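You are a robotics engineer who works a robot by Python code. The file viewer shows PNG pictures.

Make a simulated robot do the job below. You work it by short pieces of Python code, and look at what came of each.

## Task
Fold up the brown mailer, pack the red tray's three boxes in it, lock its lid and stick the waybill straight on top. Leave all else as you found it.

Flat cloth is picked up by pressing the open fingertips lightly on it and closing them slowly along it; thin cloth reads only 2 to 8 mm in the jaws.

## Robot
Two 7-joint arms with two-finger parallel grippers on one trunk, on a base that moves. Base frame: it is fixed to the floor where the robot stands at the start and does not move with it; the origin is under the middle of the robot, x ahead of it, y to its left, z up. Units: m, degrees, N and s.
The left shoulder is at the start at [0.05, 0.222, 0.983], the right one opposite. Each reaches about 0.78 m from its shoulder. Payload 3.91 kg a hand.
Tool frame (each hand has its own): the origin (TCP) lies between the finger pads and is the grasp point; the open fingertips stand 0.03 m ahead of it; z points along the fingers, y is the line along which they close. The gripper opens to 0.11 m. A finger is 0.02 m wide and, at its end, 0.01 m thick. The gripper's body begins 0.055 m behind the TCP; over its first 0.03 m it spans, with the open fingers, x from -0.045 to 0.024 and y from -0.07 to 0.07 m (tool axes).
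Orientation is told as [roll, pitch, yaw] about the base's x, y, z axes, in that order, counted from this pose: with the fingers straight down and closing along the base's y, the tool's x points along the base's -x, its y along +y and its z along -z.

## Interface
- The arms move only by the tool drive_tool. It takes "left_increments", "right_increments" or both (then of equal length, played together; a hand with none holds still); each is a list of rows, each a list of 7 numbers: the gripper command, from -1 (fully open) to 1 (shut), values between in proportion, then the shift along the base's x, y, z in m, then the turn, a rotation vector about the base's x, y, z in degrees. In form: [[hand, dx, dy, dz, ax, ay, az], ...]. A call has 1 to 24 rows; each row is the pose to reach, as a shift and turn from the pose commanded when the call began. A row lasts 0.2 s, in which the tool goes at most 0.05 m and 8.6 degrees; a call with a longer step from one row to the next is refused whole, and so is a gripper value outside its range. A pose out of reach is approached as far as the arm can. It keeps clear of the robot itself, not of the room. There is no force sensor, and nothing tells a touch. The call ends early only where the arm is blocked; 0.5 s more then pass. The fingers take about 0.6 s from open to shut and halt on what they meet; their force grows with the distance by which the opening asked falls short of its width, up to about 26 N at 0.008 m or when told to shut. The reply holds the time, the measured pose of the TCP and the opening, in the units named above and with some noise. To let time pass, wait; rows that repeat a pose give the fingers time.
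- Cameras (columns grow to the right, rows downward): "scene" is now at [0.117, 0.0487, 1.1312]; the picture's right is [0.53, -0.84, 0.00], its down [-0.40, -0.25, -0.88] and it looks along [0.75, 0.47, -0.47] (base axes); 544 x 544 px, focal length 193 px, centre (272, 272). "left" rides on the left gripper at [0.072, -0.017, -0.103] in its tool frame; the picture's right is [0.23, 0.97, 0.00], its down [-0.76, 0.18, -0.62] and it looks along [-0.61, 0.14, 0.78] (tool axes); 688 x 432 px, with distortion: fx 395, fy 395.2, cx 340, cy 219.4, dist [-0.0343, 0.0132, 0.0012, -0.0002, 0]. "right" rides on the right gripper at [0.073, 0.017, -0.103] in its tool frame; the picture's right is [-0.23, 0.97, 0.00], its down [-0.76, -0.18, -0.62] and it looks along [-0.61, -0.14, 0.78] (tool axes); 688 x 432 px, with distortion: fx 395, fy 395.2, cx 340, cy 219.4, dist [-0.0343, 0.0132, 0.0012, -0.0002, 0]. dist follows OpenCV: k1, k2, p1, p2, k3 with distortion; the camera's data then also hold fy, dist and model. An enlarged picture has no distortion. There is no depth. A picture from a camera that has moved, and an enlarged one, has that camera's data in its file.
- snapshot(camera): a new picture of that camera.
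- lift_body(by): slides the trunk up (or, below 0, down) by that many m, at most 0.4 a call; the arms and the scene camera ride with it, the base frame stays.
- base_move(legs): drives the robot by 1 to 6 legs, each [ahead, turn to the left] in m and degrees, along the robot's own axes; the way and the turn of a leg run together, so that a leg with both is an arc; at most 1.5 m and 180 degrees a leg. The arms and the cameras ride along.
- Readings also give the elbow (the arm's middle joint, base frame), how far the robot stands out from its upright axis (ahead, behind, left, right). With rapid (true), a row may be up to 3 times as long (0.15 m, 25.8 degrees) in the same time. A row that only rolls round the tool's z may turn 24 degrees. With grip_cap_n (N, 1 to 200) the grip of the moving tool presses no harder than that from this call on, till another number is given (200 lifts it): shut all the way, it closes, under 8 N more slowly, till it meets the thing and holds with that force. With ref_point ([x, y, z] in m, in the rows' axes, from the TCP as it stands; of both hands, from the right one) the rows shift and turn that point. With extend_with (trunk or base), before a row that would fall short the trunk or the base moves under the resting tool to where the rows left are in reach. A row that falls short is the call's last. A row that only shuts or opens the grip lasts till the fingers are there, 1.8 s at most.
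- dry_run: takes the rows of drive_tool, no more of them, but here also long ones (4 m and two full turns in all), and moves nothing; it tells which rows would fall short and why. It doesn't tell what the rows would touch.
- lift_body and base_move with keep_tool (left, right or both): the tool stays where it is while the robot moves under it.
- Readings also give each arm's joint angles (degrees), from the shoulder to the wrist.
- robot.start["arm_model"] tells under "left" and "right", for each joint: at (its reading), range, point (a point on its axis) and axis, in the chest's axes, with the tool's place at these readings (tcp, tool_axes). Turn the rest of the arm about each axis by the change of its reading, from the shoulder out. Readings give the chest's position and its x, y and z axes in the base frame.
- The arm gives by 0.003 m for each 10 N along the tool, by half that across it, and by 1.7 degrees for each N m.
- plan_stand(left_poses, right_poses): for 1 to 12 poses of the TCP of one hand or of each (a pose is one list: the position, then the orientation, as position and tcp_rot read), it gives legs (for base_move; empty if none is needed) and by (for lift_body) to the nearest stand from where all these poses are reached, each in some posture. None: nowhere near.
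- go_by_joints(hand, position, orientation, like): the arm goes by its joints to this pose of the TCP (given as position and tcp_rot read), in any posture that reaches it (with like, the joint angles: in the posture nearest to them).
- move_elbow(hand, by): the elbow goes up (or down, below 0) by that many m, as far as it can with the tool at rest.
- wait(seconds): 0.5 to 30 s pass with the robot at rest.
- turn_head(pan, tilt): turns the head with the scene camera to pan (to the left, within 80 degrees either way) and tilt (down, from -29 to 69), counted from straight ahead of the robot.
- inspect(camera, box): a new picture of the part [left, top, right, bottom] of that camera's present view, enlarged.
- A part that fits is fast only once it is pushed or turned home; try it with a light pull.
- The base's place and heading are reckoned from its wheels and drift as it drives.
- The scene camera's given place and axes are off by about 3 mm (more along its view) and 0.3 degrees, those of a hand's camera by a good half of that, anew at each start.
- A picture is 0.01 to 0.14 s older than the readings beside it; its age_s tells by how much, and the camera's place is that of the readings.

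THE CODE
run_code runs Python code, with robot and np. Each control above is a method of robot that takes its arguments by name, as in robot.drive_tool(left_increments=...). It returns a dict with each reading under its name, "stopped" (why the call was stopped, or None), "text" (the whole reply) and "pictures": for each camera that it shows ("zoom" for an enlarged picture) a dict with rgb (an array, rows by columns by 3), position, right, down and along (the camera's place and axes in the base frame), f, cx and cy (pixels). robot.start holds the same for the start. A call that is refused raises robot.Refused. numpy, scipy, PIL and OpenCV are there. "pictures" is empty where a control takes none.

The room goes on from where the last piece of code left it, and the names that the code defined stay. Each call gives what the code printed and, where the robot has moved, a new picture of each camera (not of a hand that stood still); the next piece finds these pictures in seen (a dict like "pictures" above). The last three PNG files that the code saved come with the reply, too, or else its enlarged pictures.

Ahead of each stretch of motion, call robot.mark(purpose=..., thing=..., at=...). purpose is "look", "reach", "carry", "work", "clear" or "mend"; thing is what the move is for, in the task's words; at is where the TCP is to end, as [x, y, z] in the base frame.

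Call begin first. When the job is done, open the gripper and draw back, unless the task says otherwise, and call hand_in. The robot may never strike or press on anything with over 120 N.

Request:
begin()

```text
The code runs in /workdir/runs/start0.
time: 0.0
left_position: [0.2901, 0.2806, 1.0148]
left_tcp_rot: [0.0, -0.1, 0.0]
left_finger_gap: 0.1103
left_joint angles: [-4.9, 121.6, 38.6, 118.9, -46.4, 98.8, -135.2]
left_elbow: [0.0797, 0.4712, 1.1442]
right_position: [0.4029, -0.015, 0.9352]
right_tcp_rot: [0.0, 0.0, 0.0]
right_finger_gap: 0.1099
right_joint angles: [98.4, 14.8, -73.2, 92.5, -80.5, 108.3, -99.5]
right_elbow: [0.3381, -0.2766, 1.0314]
trunk travel left (down, up): [-0.225, 0.257]
robot x, y, heading: [0.0003, -0.0049, 0.0]
stands out: [0.448, 0.293, 0.543, 0.342]
chest position: [-0.0004, -0.0012, 0.9828]
chest axes: [[1.0, 0.0, 0.0], [0.0, 1.0, 0.0], [0.0, 0.0, 1.0]]
head pan, tilt: [32.3, 28.1]
at 0 s; pictures: scene, right, left
```

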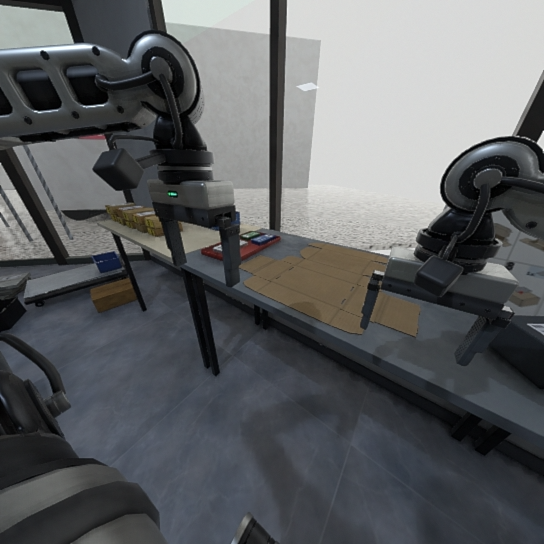

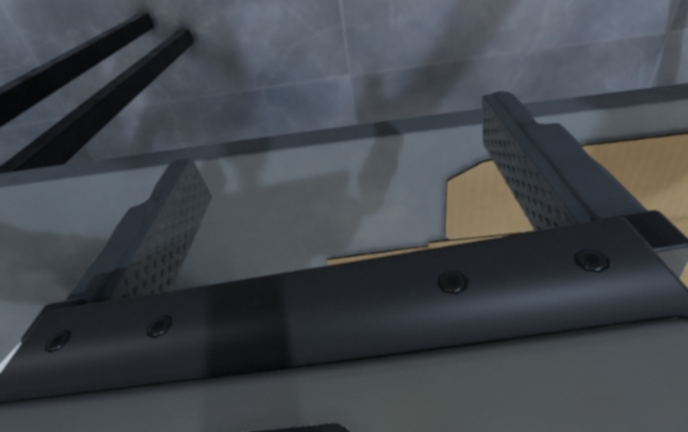

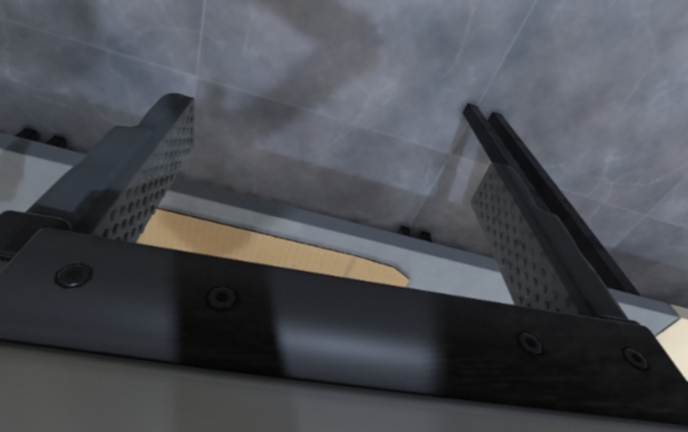

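```python
import numpy as np, cv2, json
from PIL import Image
print(robot.start.keys())
for k,v in robot.start.items():
    if k not in('pictures','text'): print(k,v)
p=robot.start['pictures']['scene']
print({k:v for k,v in p.items() if k!='rgb'})
z=robot.inspect(camera='scene',box=[230,200,430,400])
print(z.keys()); print({k:v for k,v in z['pictures']['zoom'].items() if k!='rgb'}, z['pictures']['zoom']['rgb'].shape)
z2=robot.inspect(camera='scene',box=[190,200,300,310])
```

```text
dict_keys(['stopped', 'text', 'time', 'left_position', 'left_tcp_rot', 'left_finger_gap', 'left_joint angles', 'left_elbow', 'right_position', 'right_tcp_rot', 'right_finger_gap', 'right_joint angles', 'right_elbow', 'trunk travel left (down, up)', 'robot x, y, heading', 'stands out', 'chest position', 'chest axes', 'head pan, tilt', 'pictures', 'arm_model'])
stopped None
time 0.0
left_position [0.2901, 0.2806, 1.0148]
left_tcp_rot [0.0, -0.1, 0.0]
left_finger_gap 0.1103
left_joint angles [-4.9, 121.6, 38.6, 118.9, -46.4, 98.8, -135.2]
left_elbow [0.0797, 0.4712, 1.1442]
right_position [0.4029, -0.015, 0.9352]
right_tcp_rot [0.0, 0.0, 0.0]
right_finger_gap 0.1099
right_joint angles [98.4, 14.8, -73.2, 92.5, -80.5, 108.3, -99.5]
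right_elbow [0.3381, -0.2766, 1.0314]
trunk travel left (down, up) [-0.225, 0.257]
robot x, y, heading [0.0003, -0.0049, 0.0]
stands out [0.448, 0.293, 0.543, 0.342]
chest position [-0.0004, -0.0012, 0.9828]
chest axes [[1.0, 0.0, 0.0], [0.0, 1.0, 0.0], [0.0, 0.0, 1.0]]
head pan, tilt [32.3, 28.1]
arm_model {'left': {'at': [-4.88, 121.6, 38.57, 118.86, -46.45, 98.8, -135.16], 'range': [[-66.0, 170.0], [-23.0, 147.0], [-147.0, 147.0], [2.0, 144.0], [-164.0, 164.0], [-115.0, 115.0], [-172.0, 172.0]], 'point': [[0.05, 0.1578, 0.0], [0.05, 0.2222, 0.0], [0.054, 0.2983, 0.0466], [0.0797, 0.4692, 0.1646], [0.153, 0.4167, 0.1924], [0.2902, 0.2802, 0.2224], [0.2902, 0.2801, 0.1674]], 'axis': [[0.0, -1.0, 0.0], [0.9964, 0.0, -0.085], [-0.0445, -0.8517, -0.5221], [0.5646, 0.4097, -0.7165], [-0.7003, 0.6972, -0.1533], [0.7056, 0.7087, -0.0005], [0.0002, 0.0005, 1.0]], 'slides': [False, False, False, False, False, False, False], 'tcp': [0.2901, 0.2801, 0.0324], 'tool_axes': [[-1.0, 0.0007, 0.0002], [0.0007, 1.0, -0.0005], [-0.0002, -0.0005, -1.0]]}, 'right': {'at': [98.43, 14.81, -73.24, 92.52, -80.55, 108.33, -99.54], 'range': [[-66.0, 170.0], [-23.0, 147.0], [-147.0, 147.0], [2.0, 144.0], [-164.0, 164.0], [-115.0, 115.0], [-172.0, 172.0]], 'point': [[0.05, -0.1578, 0.0], [0.05, -0.2222, 0.0], [0.1354, -0.2451, 0.0127], [0.3386, -0.2798, 0.0486], [0.3724, -0.1978, 0.0807], [0.4032, -0.0145, 0.1423], [0.4032, -0.0145, 0.0873]], 'axis': [[0.0, -1.0, 0.0], [0.1466, 0.0, -0.9892], [0.9563, -0.2556, 0.1417], [-0.2133, -0.2788, 0.9364], [0.1575, 0.9361, 0.3146], [-0.9861, 0.1659, 0.0001], [-0.0001, 0.0001, -1.0]], 'slides': [False, False, False, False, False, False, False], 'tcp': [0.4032, -0.0145, -0.0477], 'tool_axes': [[-1.0, 0.0001, 0.0001], [0.0001, 1.0, 0.0001], [-0.0001, 0.0001, -1.0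]]}}
{'position': array([0.117 , 0.0487, 1.1312]), 'right': array([ 0.5347, -0.845 ,  0.    ]), 'down': array([-0.3975, -0.2515, -0.8825]), 'along': array([ 0.7457,  0.4719, -0.4703]), 'f': 193.1, 'cx': 272.0, 'cy': 272.0, 'age_s': 0.026}
dict_keys(['stopped', 'text', '2.72 times; it has an f, cx and cy of its own', 'pictures'])
{'position': array([0.117 , 0.0487, 1.1312]), 'right': array([ 0.5347, -0.845 ,  0.    ]), 'down': array([-0.3975, -0.2515, -0.8825]), 'along': array([ 0.7457,  0.4719, -0.4703]), 'f': 525.2, 'cx': 114.2, 'cy': 195.8, 'age_s': 0.026} (544, 544, 3)
at 0 s; pictures: 002_zoom.png, 003_zoom.png
```

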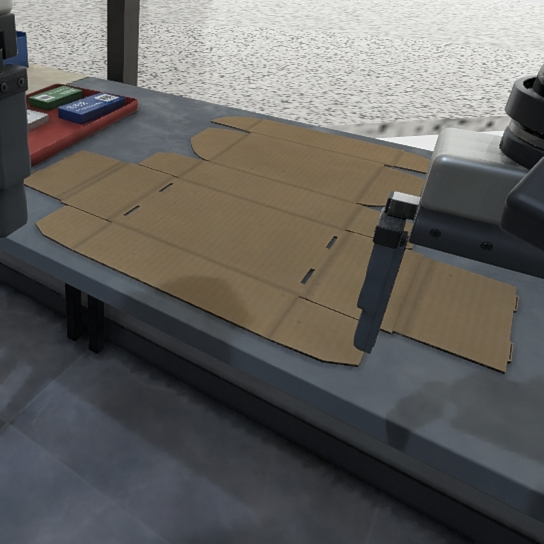

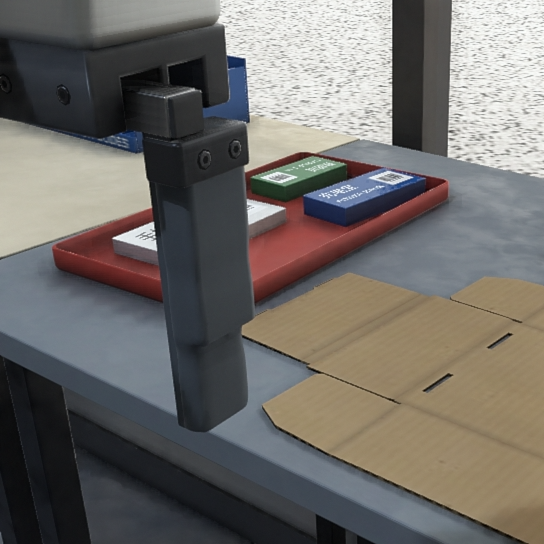

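```python
z=robot.inspect(camera='scene',box=[400,220,544,400])
z2=robot.inspect(camera='scene',box=[80,170,220,310])
z3=robot.inspect(camera='scene',box=[285,230,385,330])
```

```text
at 0 s; pictures: 004_zoom.png, 005_zoom.png, 006_zoom.png
```

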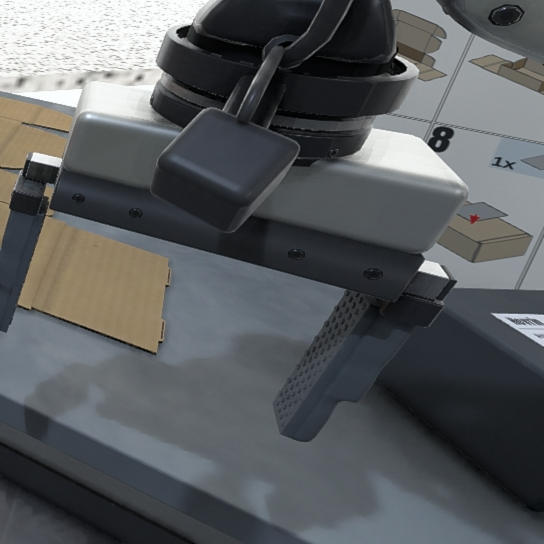

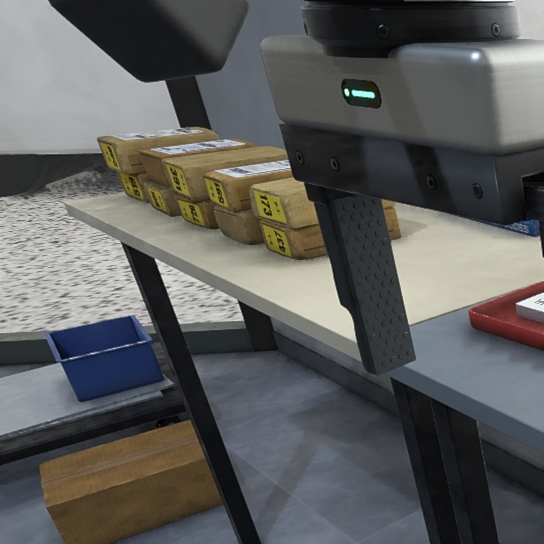

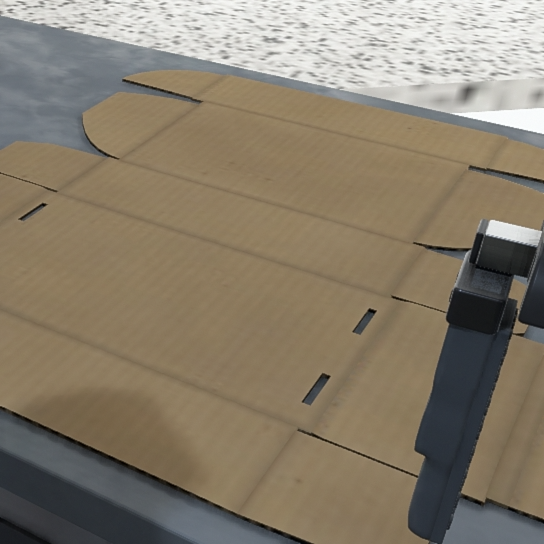

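```python
robot.mark(purpose='look',thing='instruction sheet and waybill',at=[0.4029,-0.015,0.9352])
r=robot.turn_head(pan=-15,tilt=25)
print(r['text'])
```

```text
time: 1.6
left_position: [0.2901, 0.2806, 1.0148]
left_tcp_rot: [0.0, -0.1, 0.0]
left_finger_gap: 0.1103
left_joint angles: [-4.9, 121.6, 38.6, 118.9, -46.4, 98.8, -135.2]
left_elbow: [0.0797, 0.4712, 1.1442]
right_position: [0.4029, -0.015, 0.9352]
right_tcp_rot: [0.0, 0.0, 0.0]
right_finger_gap: 0.1099
right_joint angles: [98.4, 14.8, -73.2, 92.5, -80.5, 108.3, -99.5]
right_elbow: [0.3381, -0.2766, 1.0314]
trunk travel left (down, up): [-0.225, 0.257]
robot x, y, heading: [0.0003, -0.0049, 0.0]
stands out: [0.448, 0.293, 0.543, 0.342]
chest position: [-0.0004, -0.0012, 0.9828]
chest axes: [[1.0, 0.0, 0.0], [0.0, 1.0, 0.0], [0.0, 0.0, 1.0]]
head pan, tilt: [-15.0, 25.0]
at 2 s; pictures: scene
```

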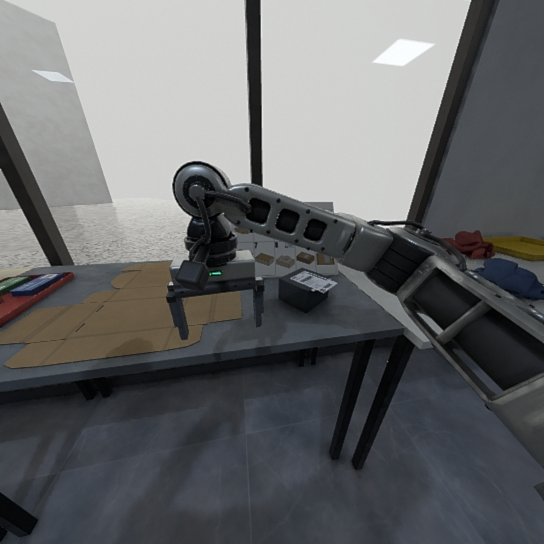

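```python
S1=seen['scene']
print({k:v for k,v in S1.items() if k!='rgb'})
z=robot.inspect(camera='scene',box=[235,195,345,305])
z2=robot.inspect(camera='scene',box=[265,245,355,335])
z3=robot.inspect(camera='scene',box=[0,220,250,400])
Z1=z['pictures']['zoom'];Z2=z2['pictures']['zoom'];Z3=z3['pictures']['zoom']
```

```text
{'position': array([ 0.129 , -0.0239,  1.1362]), 'right': array([-0.2591, -0.9659,  0.    ]), 'down': array([-0.4075,  0.1093, -0.9067]), 'along': array([ 0.8757, -0.2349, -0.4219]), 'f': 193.1, 'cx': 272.0, 'cy': 272.0, 'age_s': 0.046}
at 2 s; pictures: 009_zoom.png, 010_zoom.png, 011_zoom.png
```

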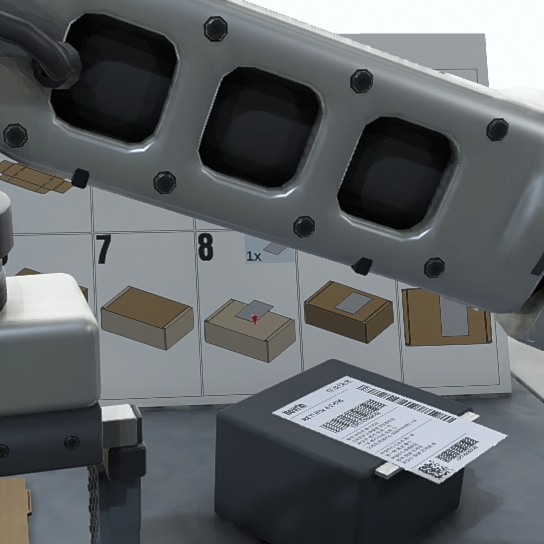

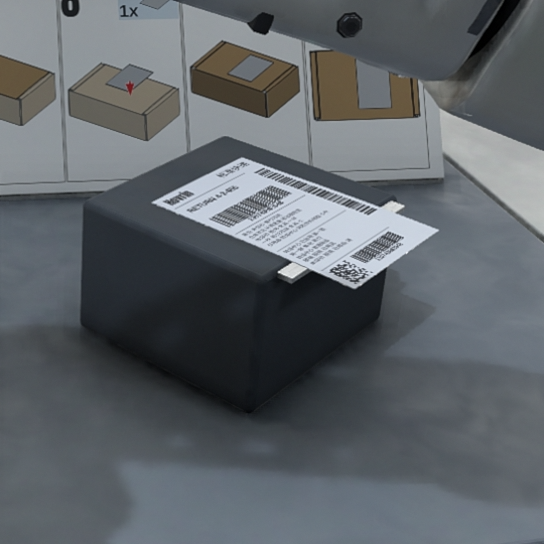

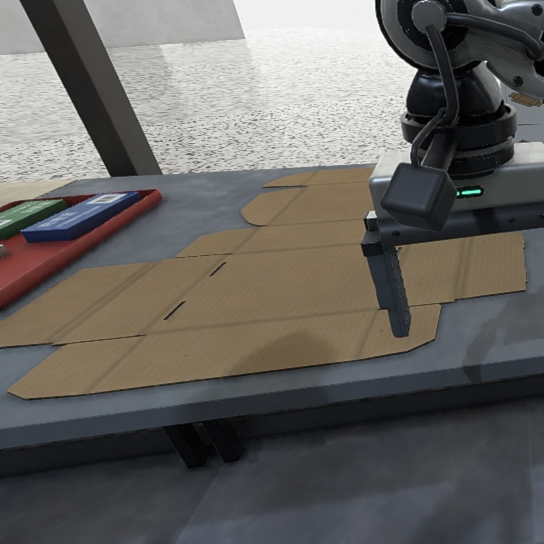

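```python
import os
print(sorted(os.listdir('.')))
for c in('left','right'):
    print({k:v for k,v in robot.start['pictures'][c].items() if k!='rgb'})
def ray(p,u,v):
    if 'dist' in p and p['dist'] is not None:
        K=np.array([[p['f'],0,p['cx']],[0,p.get('fy',p['f']),p['cy']],[0,0,1.]])
        xy=cv2.undistortPoints(np.array([[[u,v]]],float),K,np.array(p['dist'],float))[0,0]
    else: xy=[(u-p['cx'])/p['f'],(v-p['cy'])/p['f']]
    d=np.array(p['right'])*xy[0]+np.array(p['down'])*xy[1]+np.array(p['along'])
    return np.array(p['position'],float),d/np.linalg.norm(d)
def onz(p,u,v,z):
    o,d=ray(p,u,v); return o+d*(z-o[2])/d[2]
def onplane(p,u,v,ax,val):
    o,d=ray(p,u,v); return o+d*(val-o[ax])/d[ax]
def proj(p,P):
    P=np.atleast_2d(np.array(P,float))-np.array(p['position'])
    x=P@np.array(p['right']);y=P@np.array(p['down']);z=P@np.array(p['along'])
    x=x/z;y=y/z
    if 'dist' in p and p['dist'] is not None:
        k1,k2,p1,p2,k3=p['dist'];r2=x*x+y*y;c=1+k1*r2+k2*r2**2+k3*r2**3
        x,y=x*c+2*p1*x*y+p2*(r2+2*x*x),y*c+p1*(r2+2*y*y)+2*p2*x*y
    return np.stack([p['cx']+p['f']*x,p['cy']+p.get('fy',p['f'])*y],1)
def tri(*obs):
    A=np.zeros((3,3));b=np.zeros(3);R=[]
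    for p,u,v in obs:
        o,d=ray(p,u,v);M=np.eye(3)-np.outer(d,d);A+=M;b+=M@o;R.append((o,M))
    X=np.linalg.solve(A,b)
    return X,[float(np.linalg.norm(M@(X-o))) for o,M in R]
np.set_printoptions(precision=4,suppress=True,linewidth=160)
S0=robot.start['pictures']['scene'];R0=robot.start['pictures']['right'];L0=robot.start['pictures']['left']
ZA=dict(S0);ZA.update(f=525.2,cx=114.2,cy=195.8)
print(tri((ZA,360,365),(R0,446,181),(Z3,436,339)))
print(tri((ZA,328,362),(R0,485,161),(Z3,408,351)))
print(tri((ZA,505,372),(R0,328,259),(Z3,527,291)))
print(tri((ZA,36,224),(L0,409,279),(Z3,8,392)))
print(tri((ZA,44,235),(L0,393,266),(Z3,27,399)))
```

```text
['.link', '.mark', '.new', '.shown', 'now.json', 'pics', 'printed.txt']
{'position': array([0.2169, 0.2646, 1.1174]), 'right': array([-2.257e-01,  9.742e-01,  2.000e-04]), 'down': array([0.7618, 0.1763, 0.6234]), 'along': array([ 0.6073,  0.1408, -0.7819]), 'f': 395.0, 'cx': 340.0, 'cy': 219.4, 'fy': 395.2, 'dist': array([-0.0343,  0.0132,  0.0012, -0.0002,  0.    ]), 'model': 'radial', 'age_s': 0.026}
{'position': array([0.3295, 0.0027, 1.0398]), 'right': array([ 2.277e-01,  9.737e-01, -2.000e-04]), 'down': array([ 0.7612, -0.1778,  0.6237]), 'along': array([ 0.6073, -0.1421, -0.7816]), 'f': 395.0, 'cx': 340.0, 'cy': 219.4, 'fy': 395.2, 'dist': array([-0.0343,  0.0132,  0.0012, -0.0002,  0.    ]), 'model': 'radial', 'age_s': 0.039}
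(array([0.4985, 0.0458, 0.801 ]), [0.001462496409103696, 0.004070271266700172, 0.0035337569670646067])
(array([0.4845, 0.0709, 0.8047]), [0.0020816413823201707, 0.0026267673853945517, 0.003999787971667851])
(array([ 0.5475, -0.0555,  0.8068]), [0.002397221847101481, 0.0030807982644307616, 0.0014563087224728742])
(array([0.5233, 0.4164, 0.808 ]), [0.0024266079081723094, 0.0006035152916642846, 0.0018804868492539016])
(array([0.5079, 0.3919, 0.8087]), [0.0021934480722419093, 0.00031926948050078836, 0.0023348387454443773])
at 2 s; pictures: none, as the robot has not moved
```

```python
def ortho(p,z,x0,x1,y0,y1,res=0.001,grid=0.05,name=None):
    xs=np.arange(x1,x0,-res);ys=np.arange(y1,y0,-res)
    X,Y=np.meshgrid(xs,ys,indexing='ij')
    P=np.stack([X.ravel(),Y.ravel(),np.full(X.size,z)],1)
    uv=proj(p,P).reshape(X.shape+(2,)).astype(np.float32)
    im=cv2.remap(np.ascontiguousarray(p['rgb']),uv[...,0],uv[...,1],cv2.INTER_CUBIC)
    if grid:
        for x in np.arange(np.ceil(x0/grid)*grid,x1,grid):
            r=int(round((x1-x)/res));cv2.line(im,(0,r),(8,r),(255,255,0),1);cv2.putText(im,'%.2f'%x,(10,r+4),0,0.35,(255,255,0),1)
            for y in np.arange(np.ceil(y0/grid)*grid,y1,grid):
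                c=int(round((y1-y)/res));cv2.circle(im,(c,r),1,(0,255,255),-1)
        for y in np.arange(np.ceil(y0/grid)*grid,y1,grid):
            c=int(round((y1-y)/res));cv2.line(im,(c,0),(c,8),(255,255,0),1);cv2.putText(im,'%.2f'%y,(c-14,20),0,0.35,(255,255,0),1)
    if name: Image.fromarray(im).save(name)
    return im
print(os.listdir('pics'))
ZA['rgb']=np.array(Image.open('pics/002_zoom.png').convert('RGB'))
_=ortho(ZA,0.804,0.4,1.1,-0.15,0.85,name='o1.png')
_=ortho(S1,0.804,0.3,1.1,-0.6,0.85,res=0.0015,name='o2.png')
```

```text
['011_zoom.png', '001_scene.png', '001_right.png', '004_zoom.png', '000_scene.png', '003_zoom.json', '005_zoom.png', '000_left.json', '001_right.json', '000_left.png', '008_left.png', '002_zoom.json', '000_scene.json', '011_zoom.json', '010_zoom.json', '009_zoom.png', '008_left.json', '000_right.png', '001_left.png', '001_left.json', '008_scene.png', '006_zoom.json', '006_zoom.png', '004_zoom.json', '010_zoom.png', '008_scene.json', '003_zoom.png', '009_zoom.json', '008_right.json', '002_zoom.png', '005_zoom.json', '001_scene.json', '000_right.json', '008_right.png']
at 2 s; pictures: o1.png, o2.png
```

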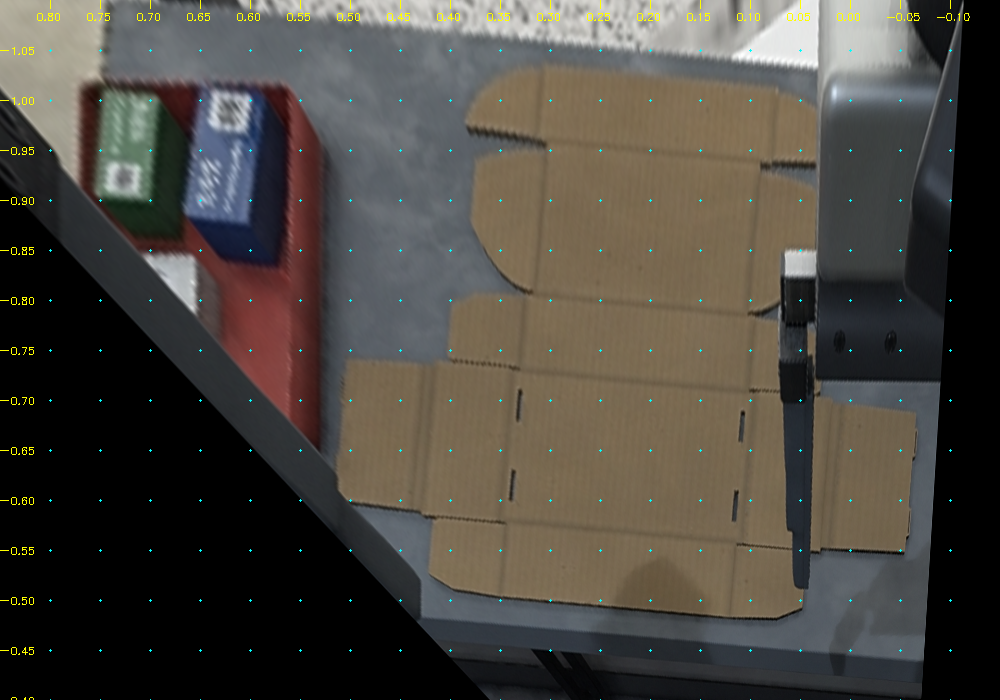

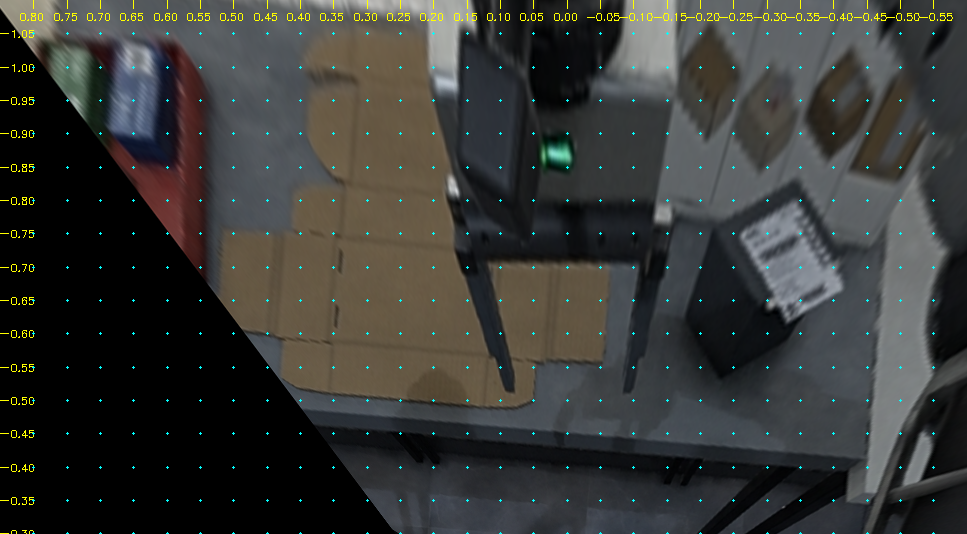

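```python
robot.mark(purpose='look',thing='instruction sheet and brown mailer',at=[0.403,-0.015,1.095])
r=robot.lift_body(by=0.16)
print(r['text'])
z=robot.inspect(camera='scene',box=[225,235,345,355]); Z4=z['pictures']['zoom']
z=robot.inspect(camera='scene',box=[225,235,295,305]); Z5=z['pictures']['zoom']
z=robot.inspect(camera='scene',box=[275,235,345,305]); Z6=z['pictures']['zoom']
```

```text
time: 4.0
left_position: [0.2903, 0.2809, 1.1749]
left_tcp_rot: [0.0, -0.1, 0.0]
left_finger_gap: 0.1103
left_joint angles: [-5.0, 121.4, 38.6, 119.1, -46.6, 98.7, -135.0]
left_elbow: [0.0824, 0.4739, 1.3061]
right_position: [0.4033, -0.0141, 1.0941]
right_tcp_rot: [0.0, 0.0, 0.0]
right_finger_gap: 0.1099
right_joint angles: [98.3, 14.9, -73.4, 92.7, -80.6, 108.2, -99.5]
right_elbow: [0.3389, -0.2807, 1.1907]
trunk travel left (down, up): [-0.385, 0.097]
robot x, y, heading: [0.0003, -0.0049, 0.0]
stands out: [0.448, 0.293, 0.543, 0.342]
chest position: [-0.001, 0.0005, 1.1441]
chest axes: [[1.0, 0.0, 0.0], [0.0, 1.0, 0.0], [0.0, 0.0, 1.0]]
head pan, tilt: [-15.0, 25.0]
at 4 s; pictures: scene, right, left, 013_zoom.png, 014_zoom.png, 015_zoom.png
```

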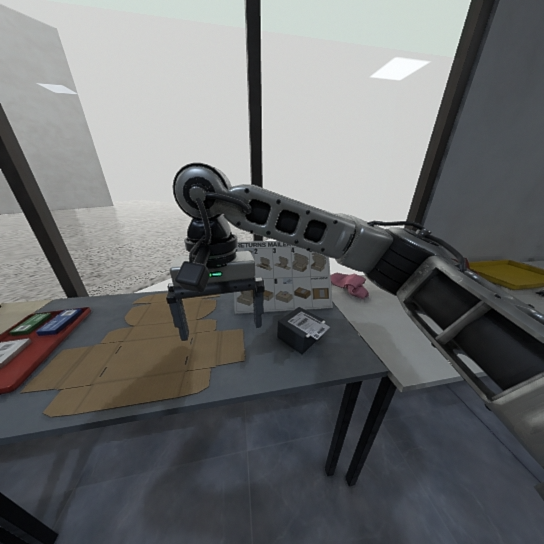

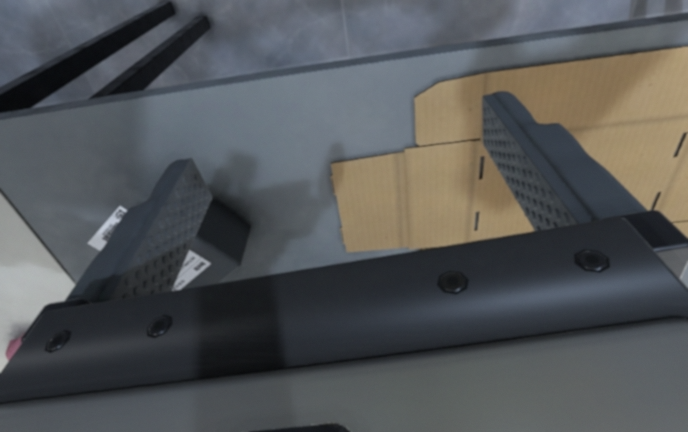

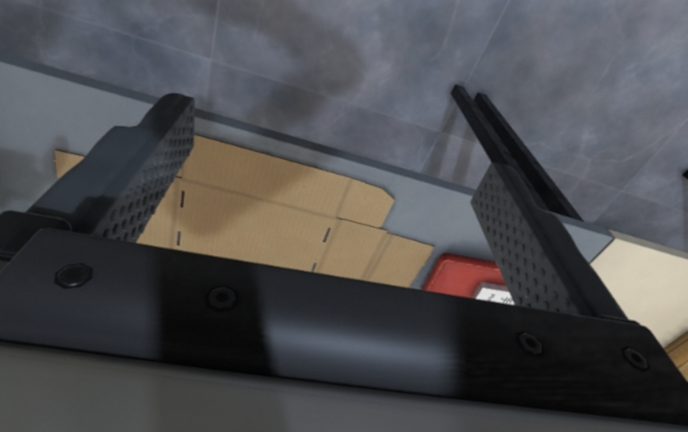

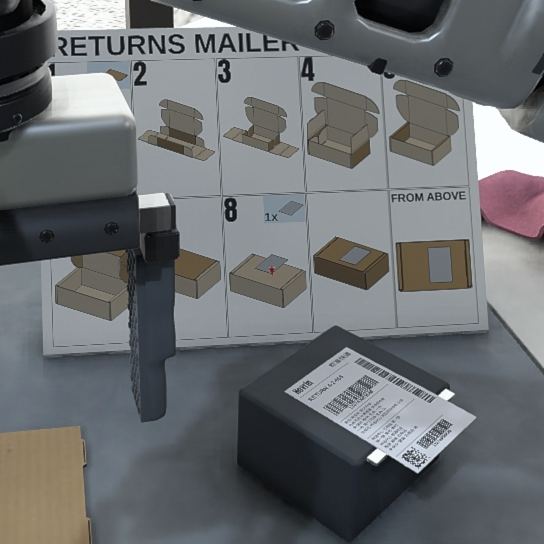

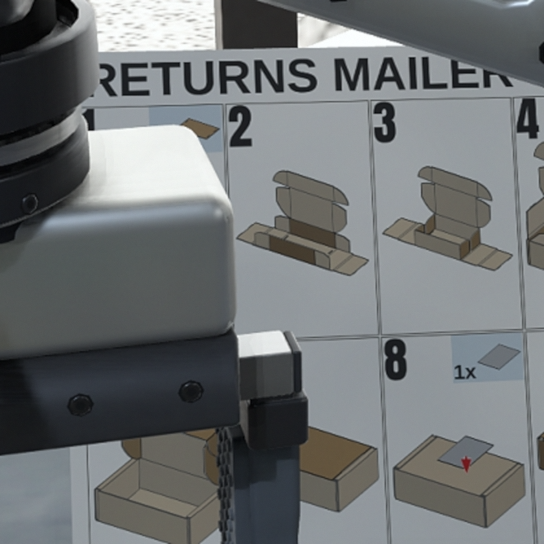

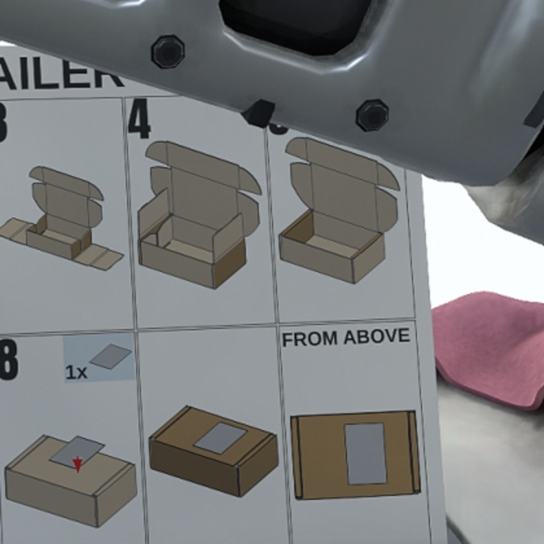

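```python
S2=seen['scene'];R2=seen['right'];L2=seen['left']
from scipy.optimize import fsolve
def simlegs(legs,st):
    x,y,h=st;h=np.radians(h)
    for d,t in legs:
        t=np.radians(t)
        if abs(t)<1e-9: x+=d*np.cos(h);y+=d*np.sin(h)
        else:
            R=d/t;x+=R*(np.sin(h+t)-np.sin(h));y+=-R*(np.cos(h+t)-np.cos(h));h+=t
    return np.array([x,y,np.degrees(h)])
st=[0.0003,-0.0049,0]
f=lambda q:(simlegs([[0.04,q[0]],[q[1],0],[0.04,-q[0]-5.3]],st)-[0.197,0.267,-5.3])[:2]
q=fsolve(f,[55,0.25]);legs=[[0.04,float(q[0])],[float(q[1]),0],[0.04,float(-q[0]-5.3)]];print(legs)
robot.mark(purpose='reach',thing='brown mailer',at=[0.597,0.22,1.094])
r=robot.base_move(legs=legs)
print(r['text'])
r=robot.turn_head(pan=0,tilt=45)
```

```text
[[0.04, 60.964552476168855], [0.26866723074217197, 0], [0.04, -66.26455247616886]]
time: 11.7
left_position: [0.5034, 0.5282, 1.1767]
left_tcp_rot: [-0.1, 0.1, -4.6]
left_finger_gap: 0.1103
left_joint angles: [-4.9, 121.5, 38.6, 118.9, -46.6, 98.8, -135.1]
left_elbow: [0.3069, 0.7335, 1.3073]
right_position: [0.5929, 0.2247, 1.0946]
right_tcp_rot: [0.1, 0.0, -4.5]
right_finger_gap: 0.1099
right_joint angles: [98.4, 14.9, -73.3, 92.6, -80.6, 108.3, -99.5]
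right_elbow: [0.5107, -0.0335, 1.1923]
trunk travel left (down, up): [-0.386, 0.097]
robot x, y, heading: [0.1932, 0.2719, -4.5]
stands out: [0.448, 0.293, 0.543, 0.342]
chest position: [0.1921, 0.2731, 1.1438]
chest axes: [[0.9969, -0.0789, 0.0001], [0.0789, 0.9969, -0.0001], [-0.0001, 0.0002, 1.0]]
head pan, tilt: [-15.0, 25.0]
at 13 s; pictures: scene, right, left
```

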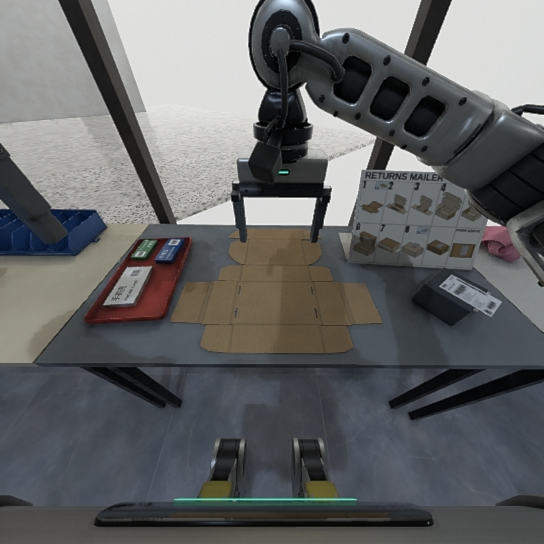

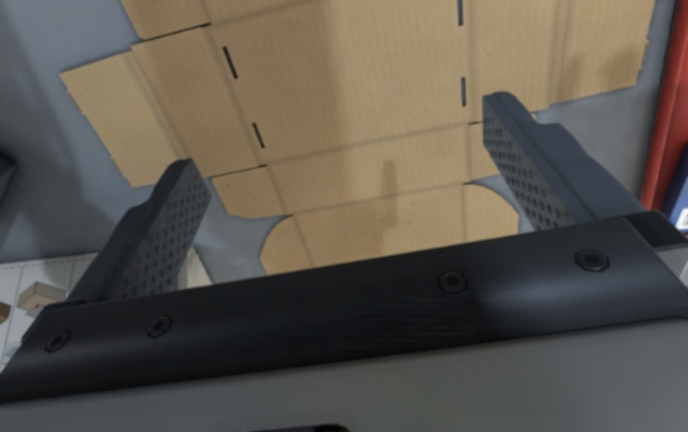

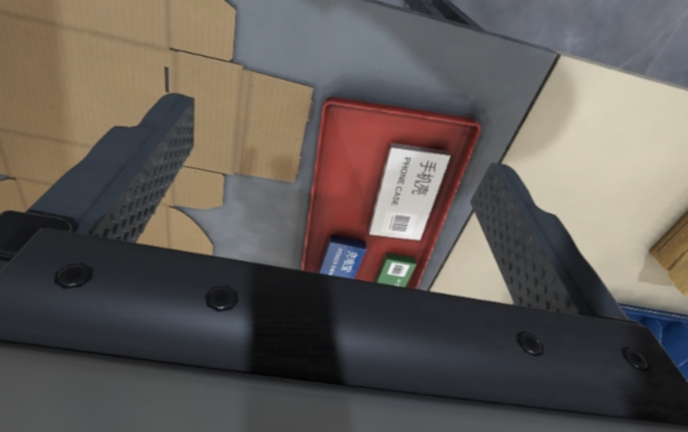

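```python
S3=seen['scene'];R3=seen['right'];L3=seen['left']
def zoom(cam,box):
    return robot.inspect(camera=cam,box=box)['pictures']['zoom']
ZB=zoom('scene',[165,210,395,365])
ZS=zoom('scene',[340,160,490,280])
ZT=zoom('scene',[75,220,205,335])
for Z in(ZB,ZS,ZT): print({k:v for k,v in Z.items() if k!='rgb'},Z['rgb'].shape)
```

```text
{'position': array([0.3133, 0.2628, 1.266 ]), 'right': array([-0.0791, -0.9969,  0.    ]), 'down': array([-0.7057,  0.056 , -0.7063]), 'along': array([ 0.7041, -0.0559, -0.7079]), 'f': 456.7, 'cx': 253.1, 'cy': 235.3, 'age_s': 0.039} (544, 544, 3)
{'position': array([0.3133, 0.2628, 1.266 ]), 'right': array([-0.0791, -0.9969,  0.    ]), 'down': array([-0.7057,  0.056 , -0.7063]), 'along': array([ 0.7041, -0.0559, -0.7079]), 'f': 700.3, 'cx': -246.6, 'cy': 460.6, 'age_s': 0.039} (544, 544, 3)
{'position': array([0.3133, 0.2628, 1.266 ]), 'right': array([-0.0791, -0.9969,  0.    ]), 'down': array([-0.7057,  0.056 , -0.7063]), 'along': array([ 0.7041, -0.0559, -0.7079]), 'f': 808.0, 'cx': 824.4, 'cy': 249.0, 'age_s': 0.039} (544, 544, 3)
at 13 s; pictures: 020_zoom.png, 021_zoom.png, 022_zoom.png
```

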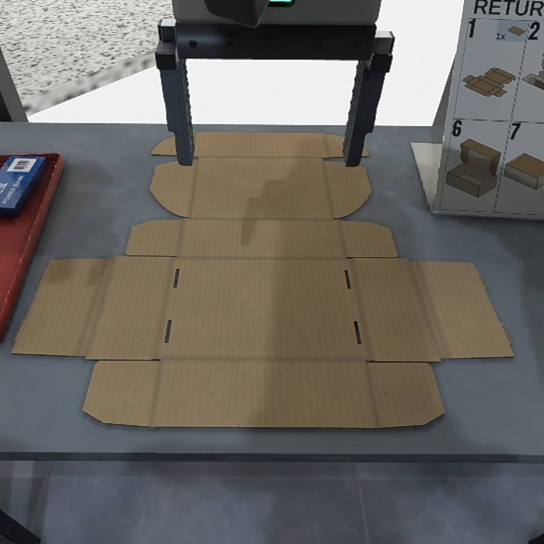

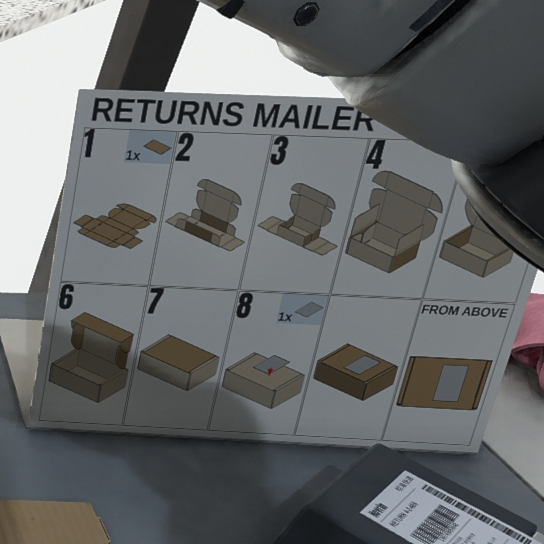

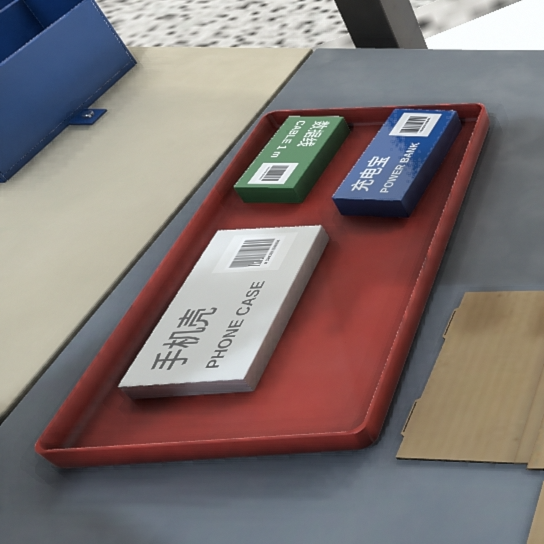

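```python
ZS6=zoom('scene',[348,226,408,276])
ZS8=zoom('scene',[420,232,480,278])
ZR=zoom('scene',[300,268,390,358])
```

```text
at 13 s; pictures: 023_zoom.png, 024_zoom.png, 025_zoom.png
```

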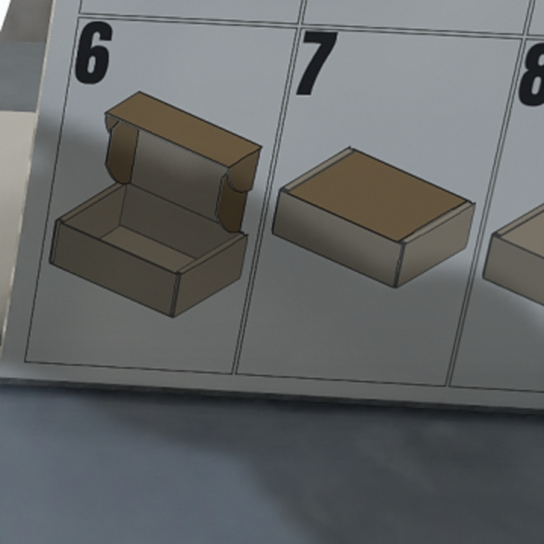

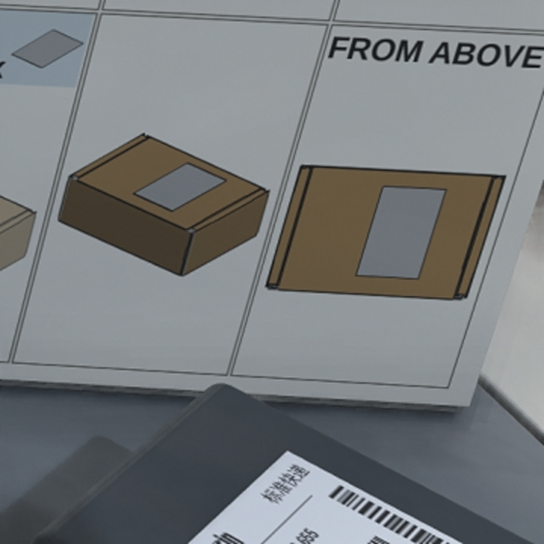

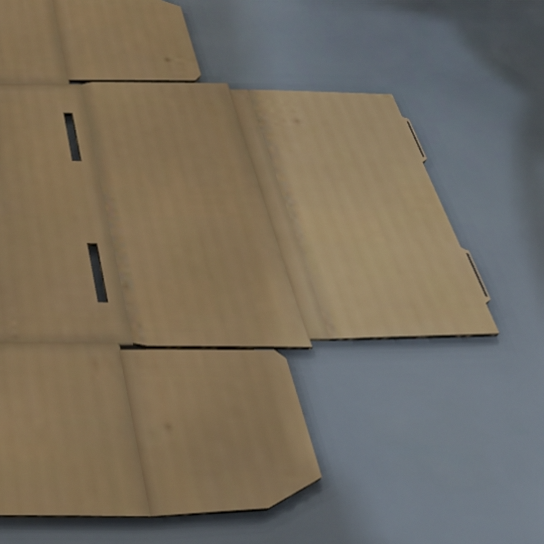

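```python
ZL=zoom('scene',[165,268,255,358])
ZF=zoom('scene',[215,205,335,295])
ZH=zoom('right',[40,0,300,220])
```

```text
at 13 s; pictures: 026_zoom.png, 027_zoom.png, 028_zoom.png
```

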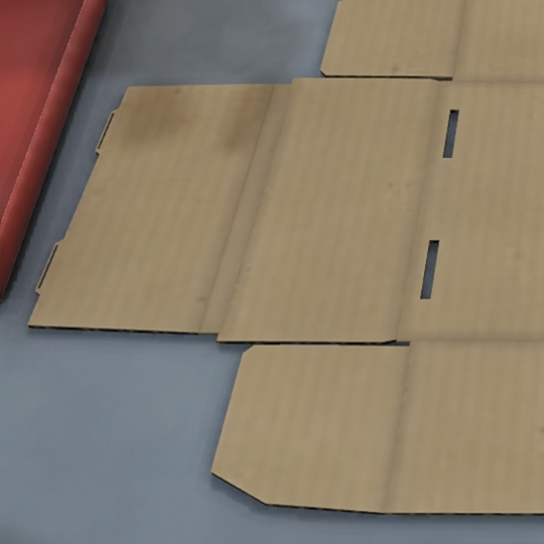

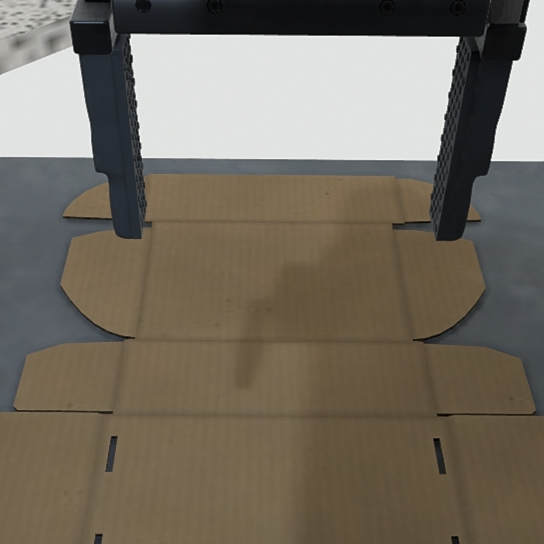

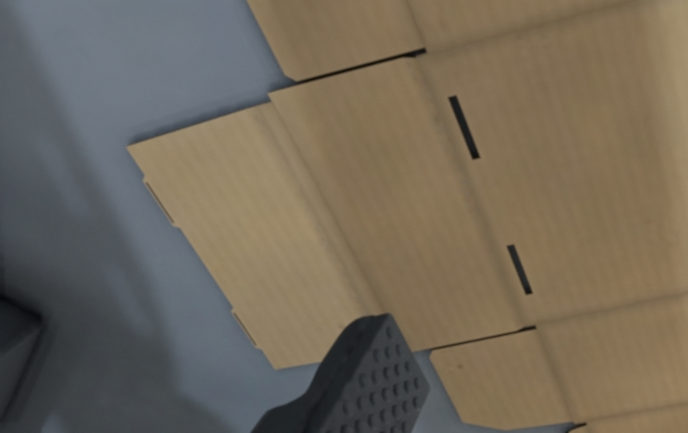

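```python
pts={'in_front':((498,333),(127,146)),'in_back':((392,94),(274,368)),'out_front':((311,346),(268,93)),
'slotF_f':((101.5,302),(453,96)),'slotF_b':((92,243),(476,158)),'slotB_f':((76,160),(511,245)),'slotB_b':((68,113),(528,294)),
'earB':((200,76),(429,356)),'earF':((287,358),(287,77)),'cut':((120,345),(426,52))}
for k,(a,b) in pts.items():
    X,e=tri((ZR,*a),(ZH,*b));print(k,X,np.round(e,4))
ZH2=zoom('right',[420,0,688,200])
ZH3=zoom('left',[130,0,380,200])
```

```text
in_front [ 0.5583 -0.0557  0.8043] [0.0027 0.0027]
in_back [ 0.6937 -0.063   0.811 ] [0.0026 0.0026]
out_front [0.5585 0.029  0.8042] [0.0029 0.0029]
slotF_f [0.5874 0.1149 0.8038] [0.0033 0.0033]
slotF_b [0.6176 0.1125 0.8061] [0.0032 0.0032]
slotB_f [0.6663 0.1091 0.8069] [0.0031 0.0031]
slotB_b [0.6959 0.1063 0.8084] [0.0035 0.0035]
earB [0.7155 0.0314 0.8094] [0.0033 0.0033]
earF [0.5554 0.0401 0.8004] [0.0027 0.0027]
cut [0.5659 0.1119 0.8031] [0.0032 0.0032]
at 13 s; pictures: 029_zoom.png, 030_zoom.png
```

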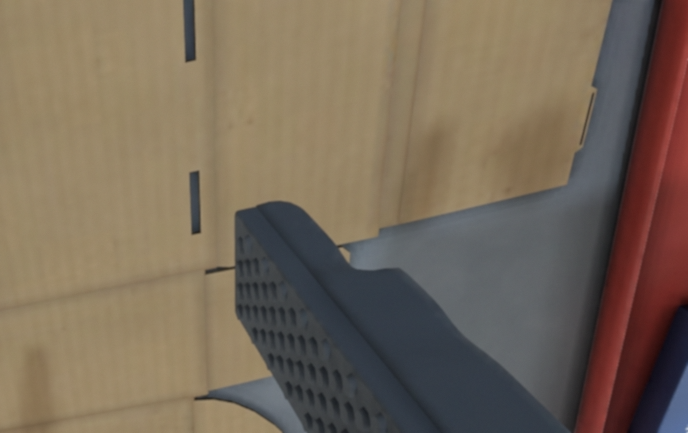

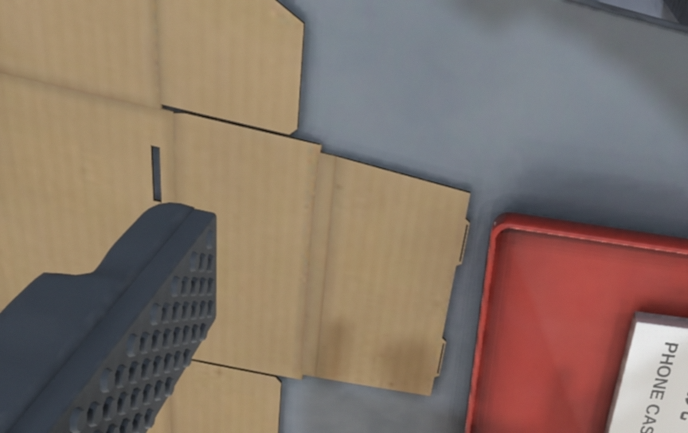

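```python
from scipy.spatial.transform import Rotation as Rot
def up(p,box,k=4,name=None):
    x0,y0,x1,y1=box
    im=cv2.resize(p['rgb'][y0:y1,x0:x1],None,fx=k,fy=k,interpolation=cv2.INTER_CUBIC)
    if name: Image.fromarray(im).save(name)
    return im
# oriented ortho in a local frame
class Fr:
    def __init__(s,x,y,z,yaw): s.o=np.array([x,y,z]);s.yaw=yaw;s.R=Rot.from_euler('z',yaw,degrees=True).as_matrix()
    def w(s,P): return np.array(P,float)@s.R.T+s.o
    def l(s,P): return (np.array(P,float)-s.o)@s.R
def orthoF(p,F,h,u0,u1,v0,v1,res=0.0005,grid=0.02,name=None):
    us=np.arange(u1,u0,-res);vs=np.arange(v1,v0,-res)
    U,V=np.meshgrid(us,vs,indexing='ij')
    P=F.w(np.stack([U.ravel(),V.ravel(),np.full(U.size,h)],1))
    uv=proj(p,P).reshape(U.shape+(2,)).astype(np.float32)
    im=cv2.remap(np.ascontiguousarray(p['rgb']),uv[...,0],uv[...,1],cv2.INTER_CUBIC)
    if grid:
        for x in np.arange(np.ceil(u0/grid)*grid,u1,grid):
            r=int(round((u1-x)/res));cv2.putText(im,'%d'%round(x*1000),(2,r+4),0,0.35,(255,255,0),1)
            for y in np.arange(np.ceil(v0/grid)*grid,v1,grid):
                c=int(round((v1-y)/res));cv2.circle(im,(c,r),1,(0,255,255),-1)
        for y in np.arange(np.ceil(v0/grid)*grid,v1,grid):
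            c=int(round((v1-y)/res));cv2.putText(im,'%d'%round(y*1000),(c-12,12),0,0.35,(255,255,0),1)
    if name: Image.fromarray(im).save(name)
    return im
sl=[onz(ZR,101.5,302,0.805),onz(ZR,68,113,0.805),onz(ZL,426,298,0.805),onz(ZL,454,110,0.805)]
print(np.array(sl));c=np.mean(sl,0);d=(sl[2]+sl[3]-sl[0]-sl[1]);yaw=np.degrees(np.arctan2(d[1],d[0]))-90;print(c,yaw,np.linalg.norm(d)/2)
B=Fr(c[0],c[1],0.802,yaw)
_=orthoF(ZB,B,0.003,-0.21,0.43,-0.32,0.32,res=0.0006,name='o1.png')
_=orthoF(R3,B,0.003,-0.21,0.25,-0.32,0.32,res=0.0006,name='o2.png')
_=orthoF(L3,B,0.003,-0.21,0.25,-0.1,0.54,res=0.0006,name='o3.png')
```

```text
[[0.5858 0.1187 0.805 ]
 [0.6972 0.1089 0.805 ]
 [0.6054 0.3398 0.805 ]
 [0.7169 0.3313 0.805 ]]
[0.6513 0.2247 0.805 ] -5.065958187452097 0.2225846234066357
at 13 s; pictures: o1.png, o2.png, o3.png
```

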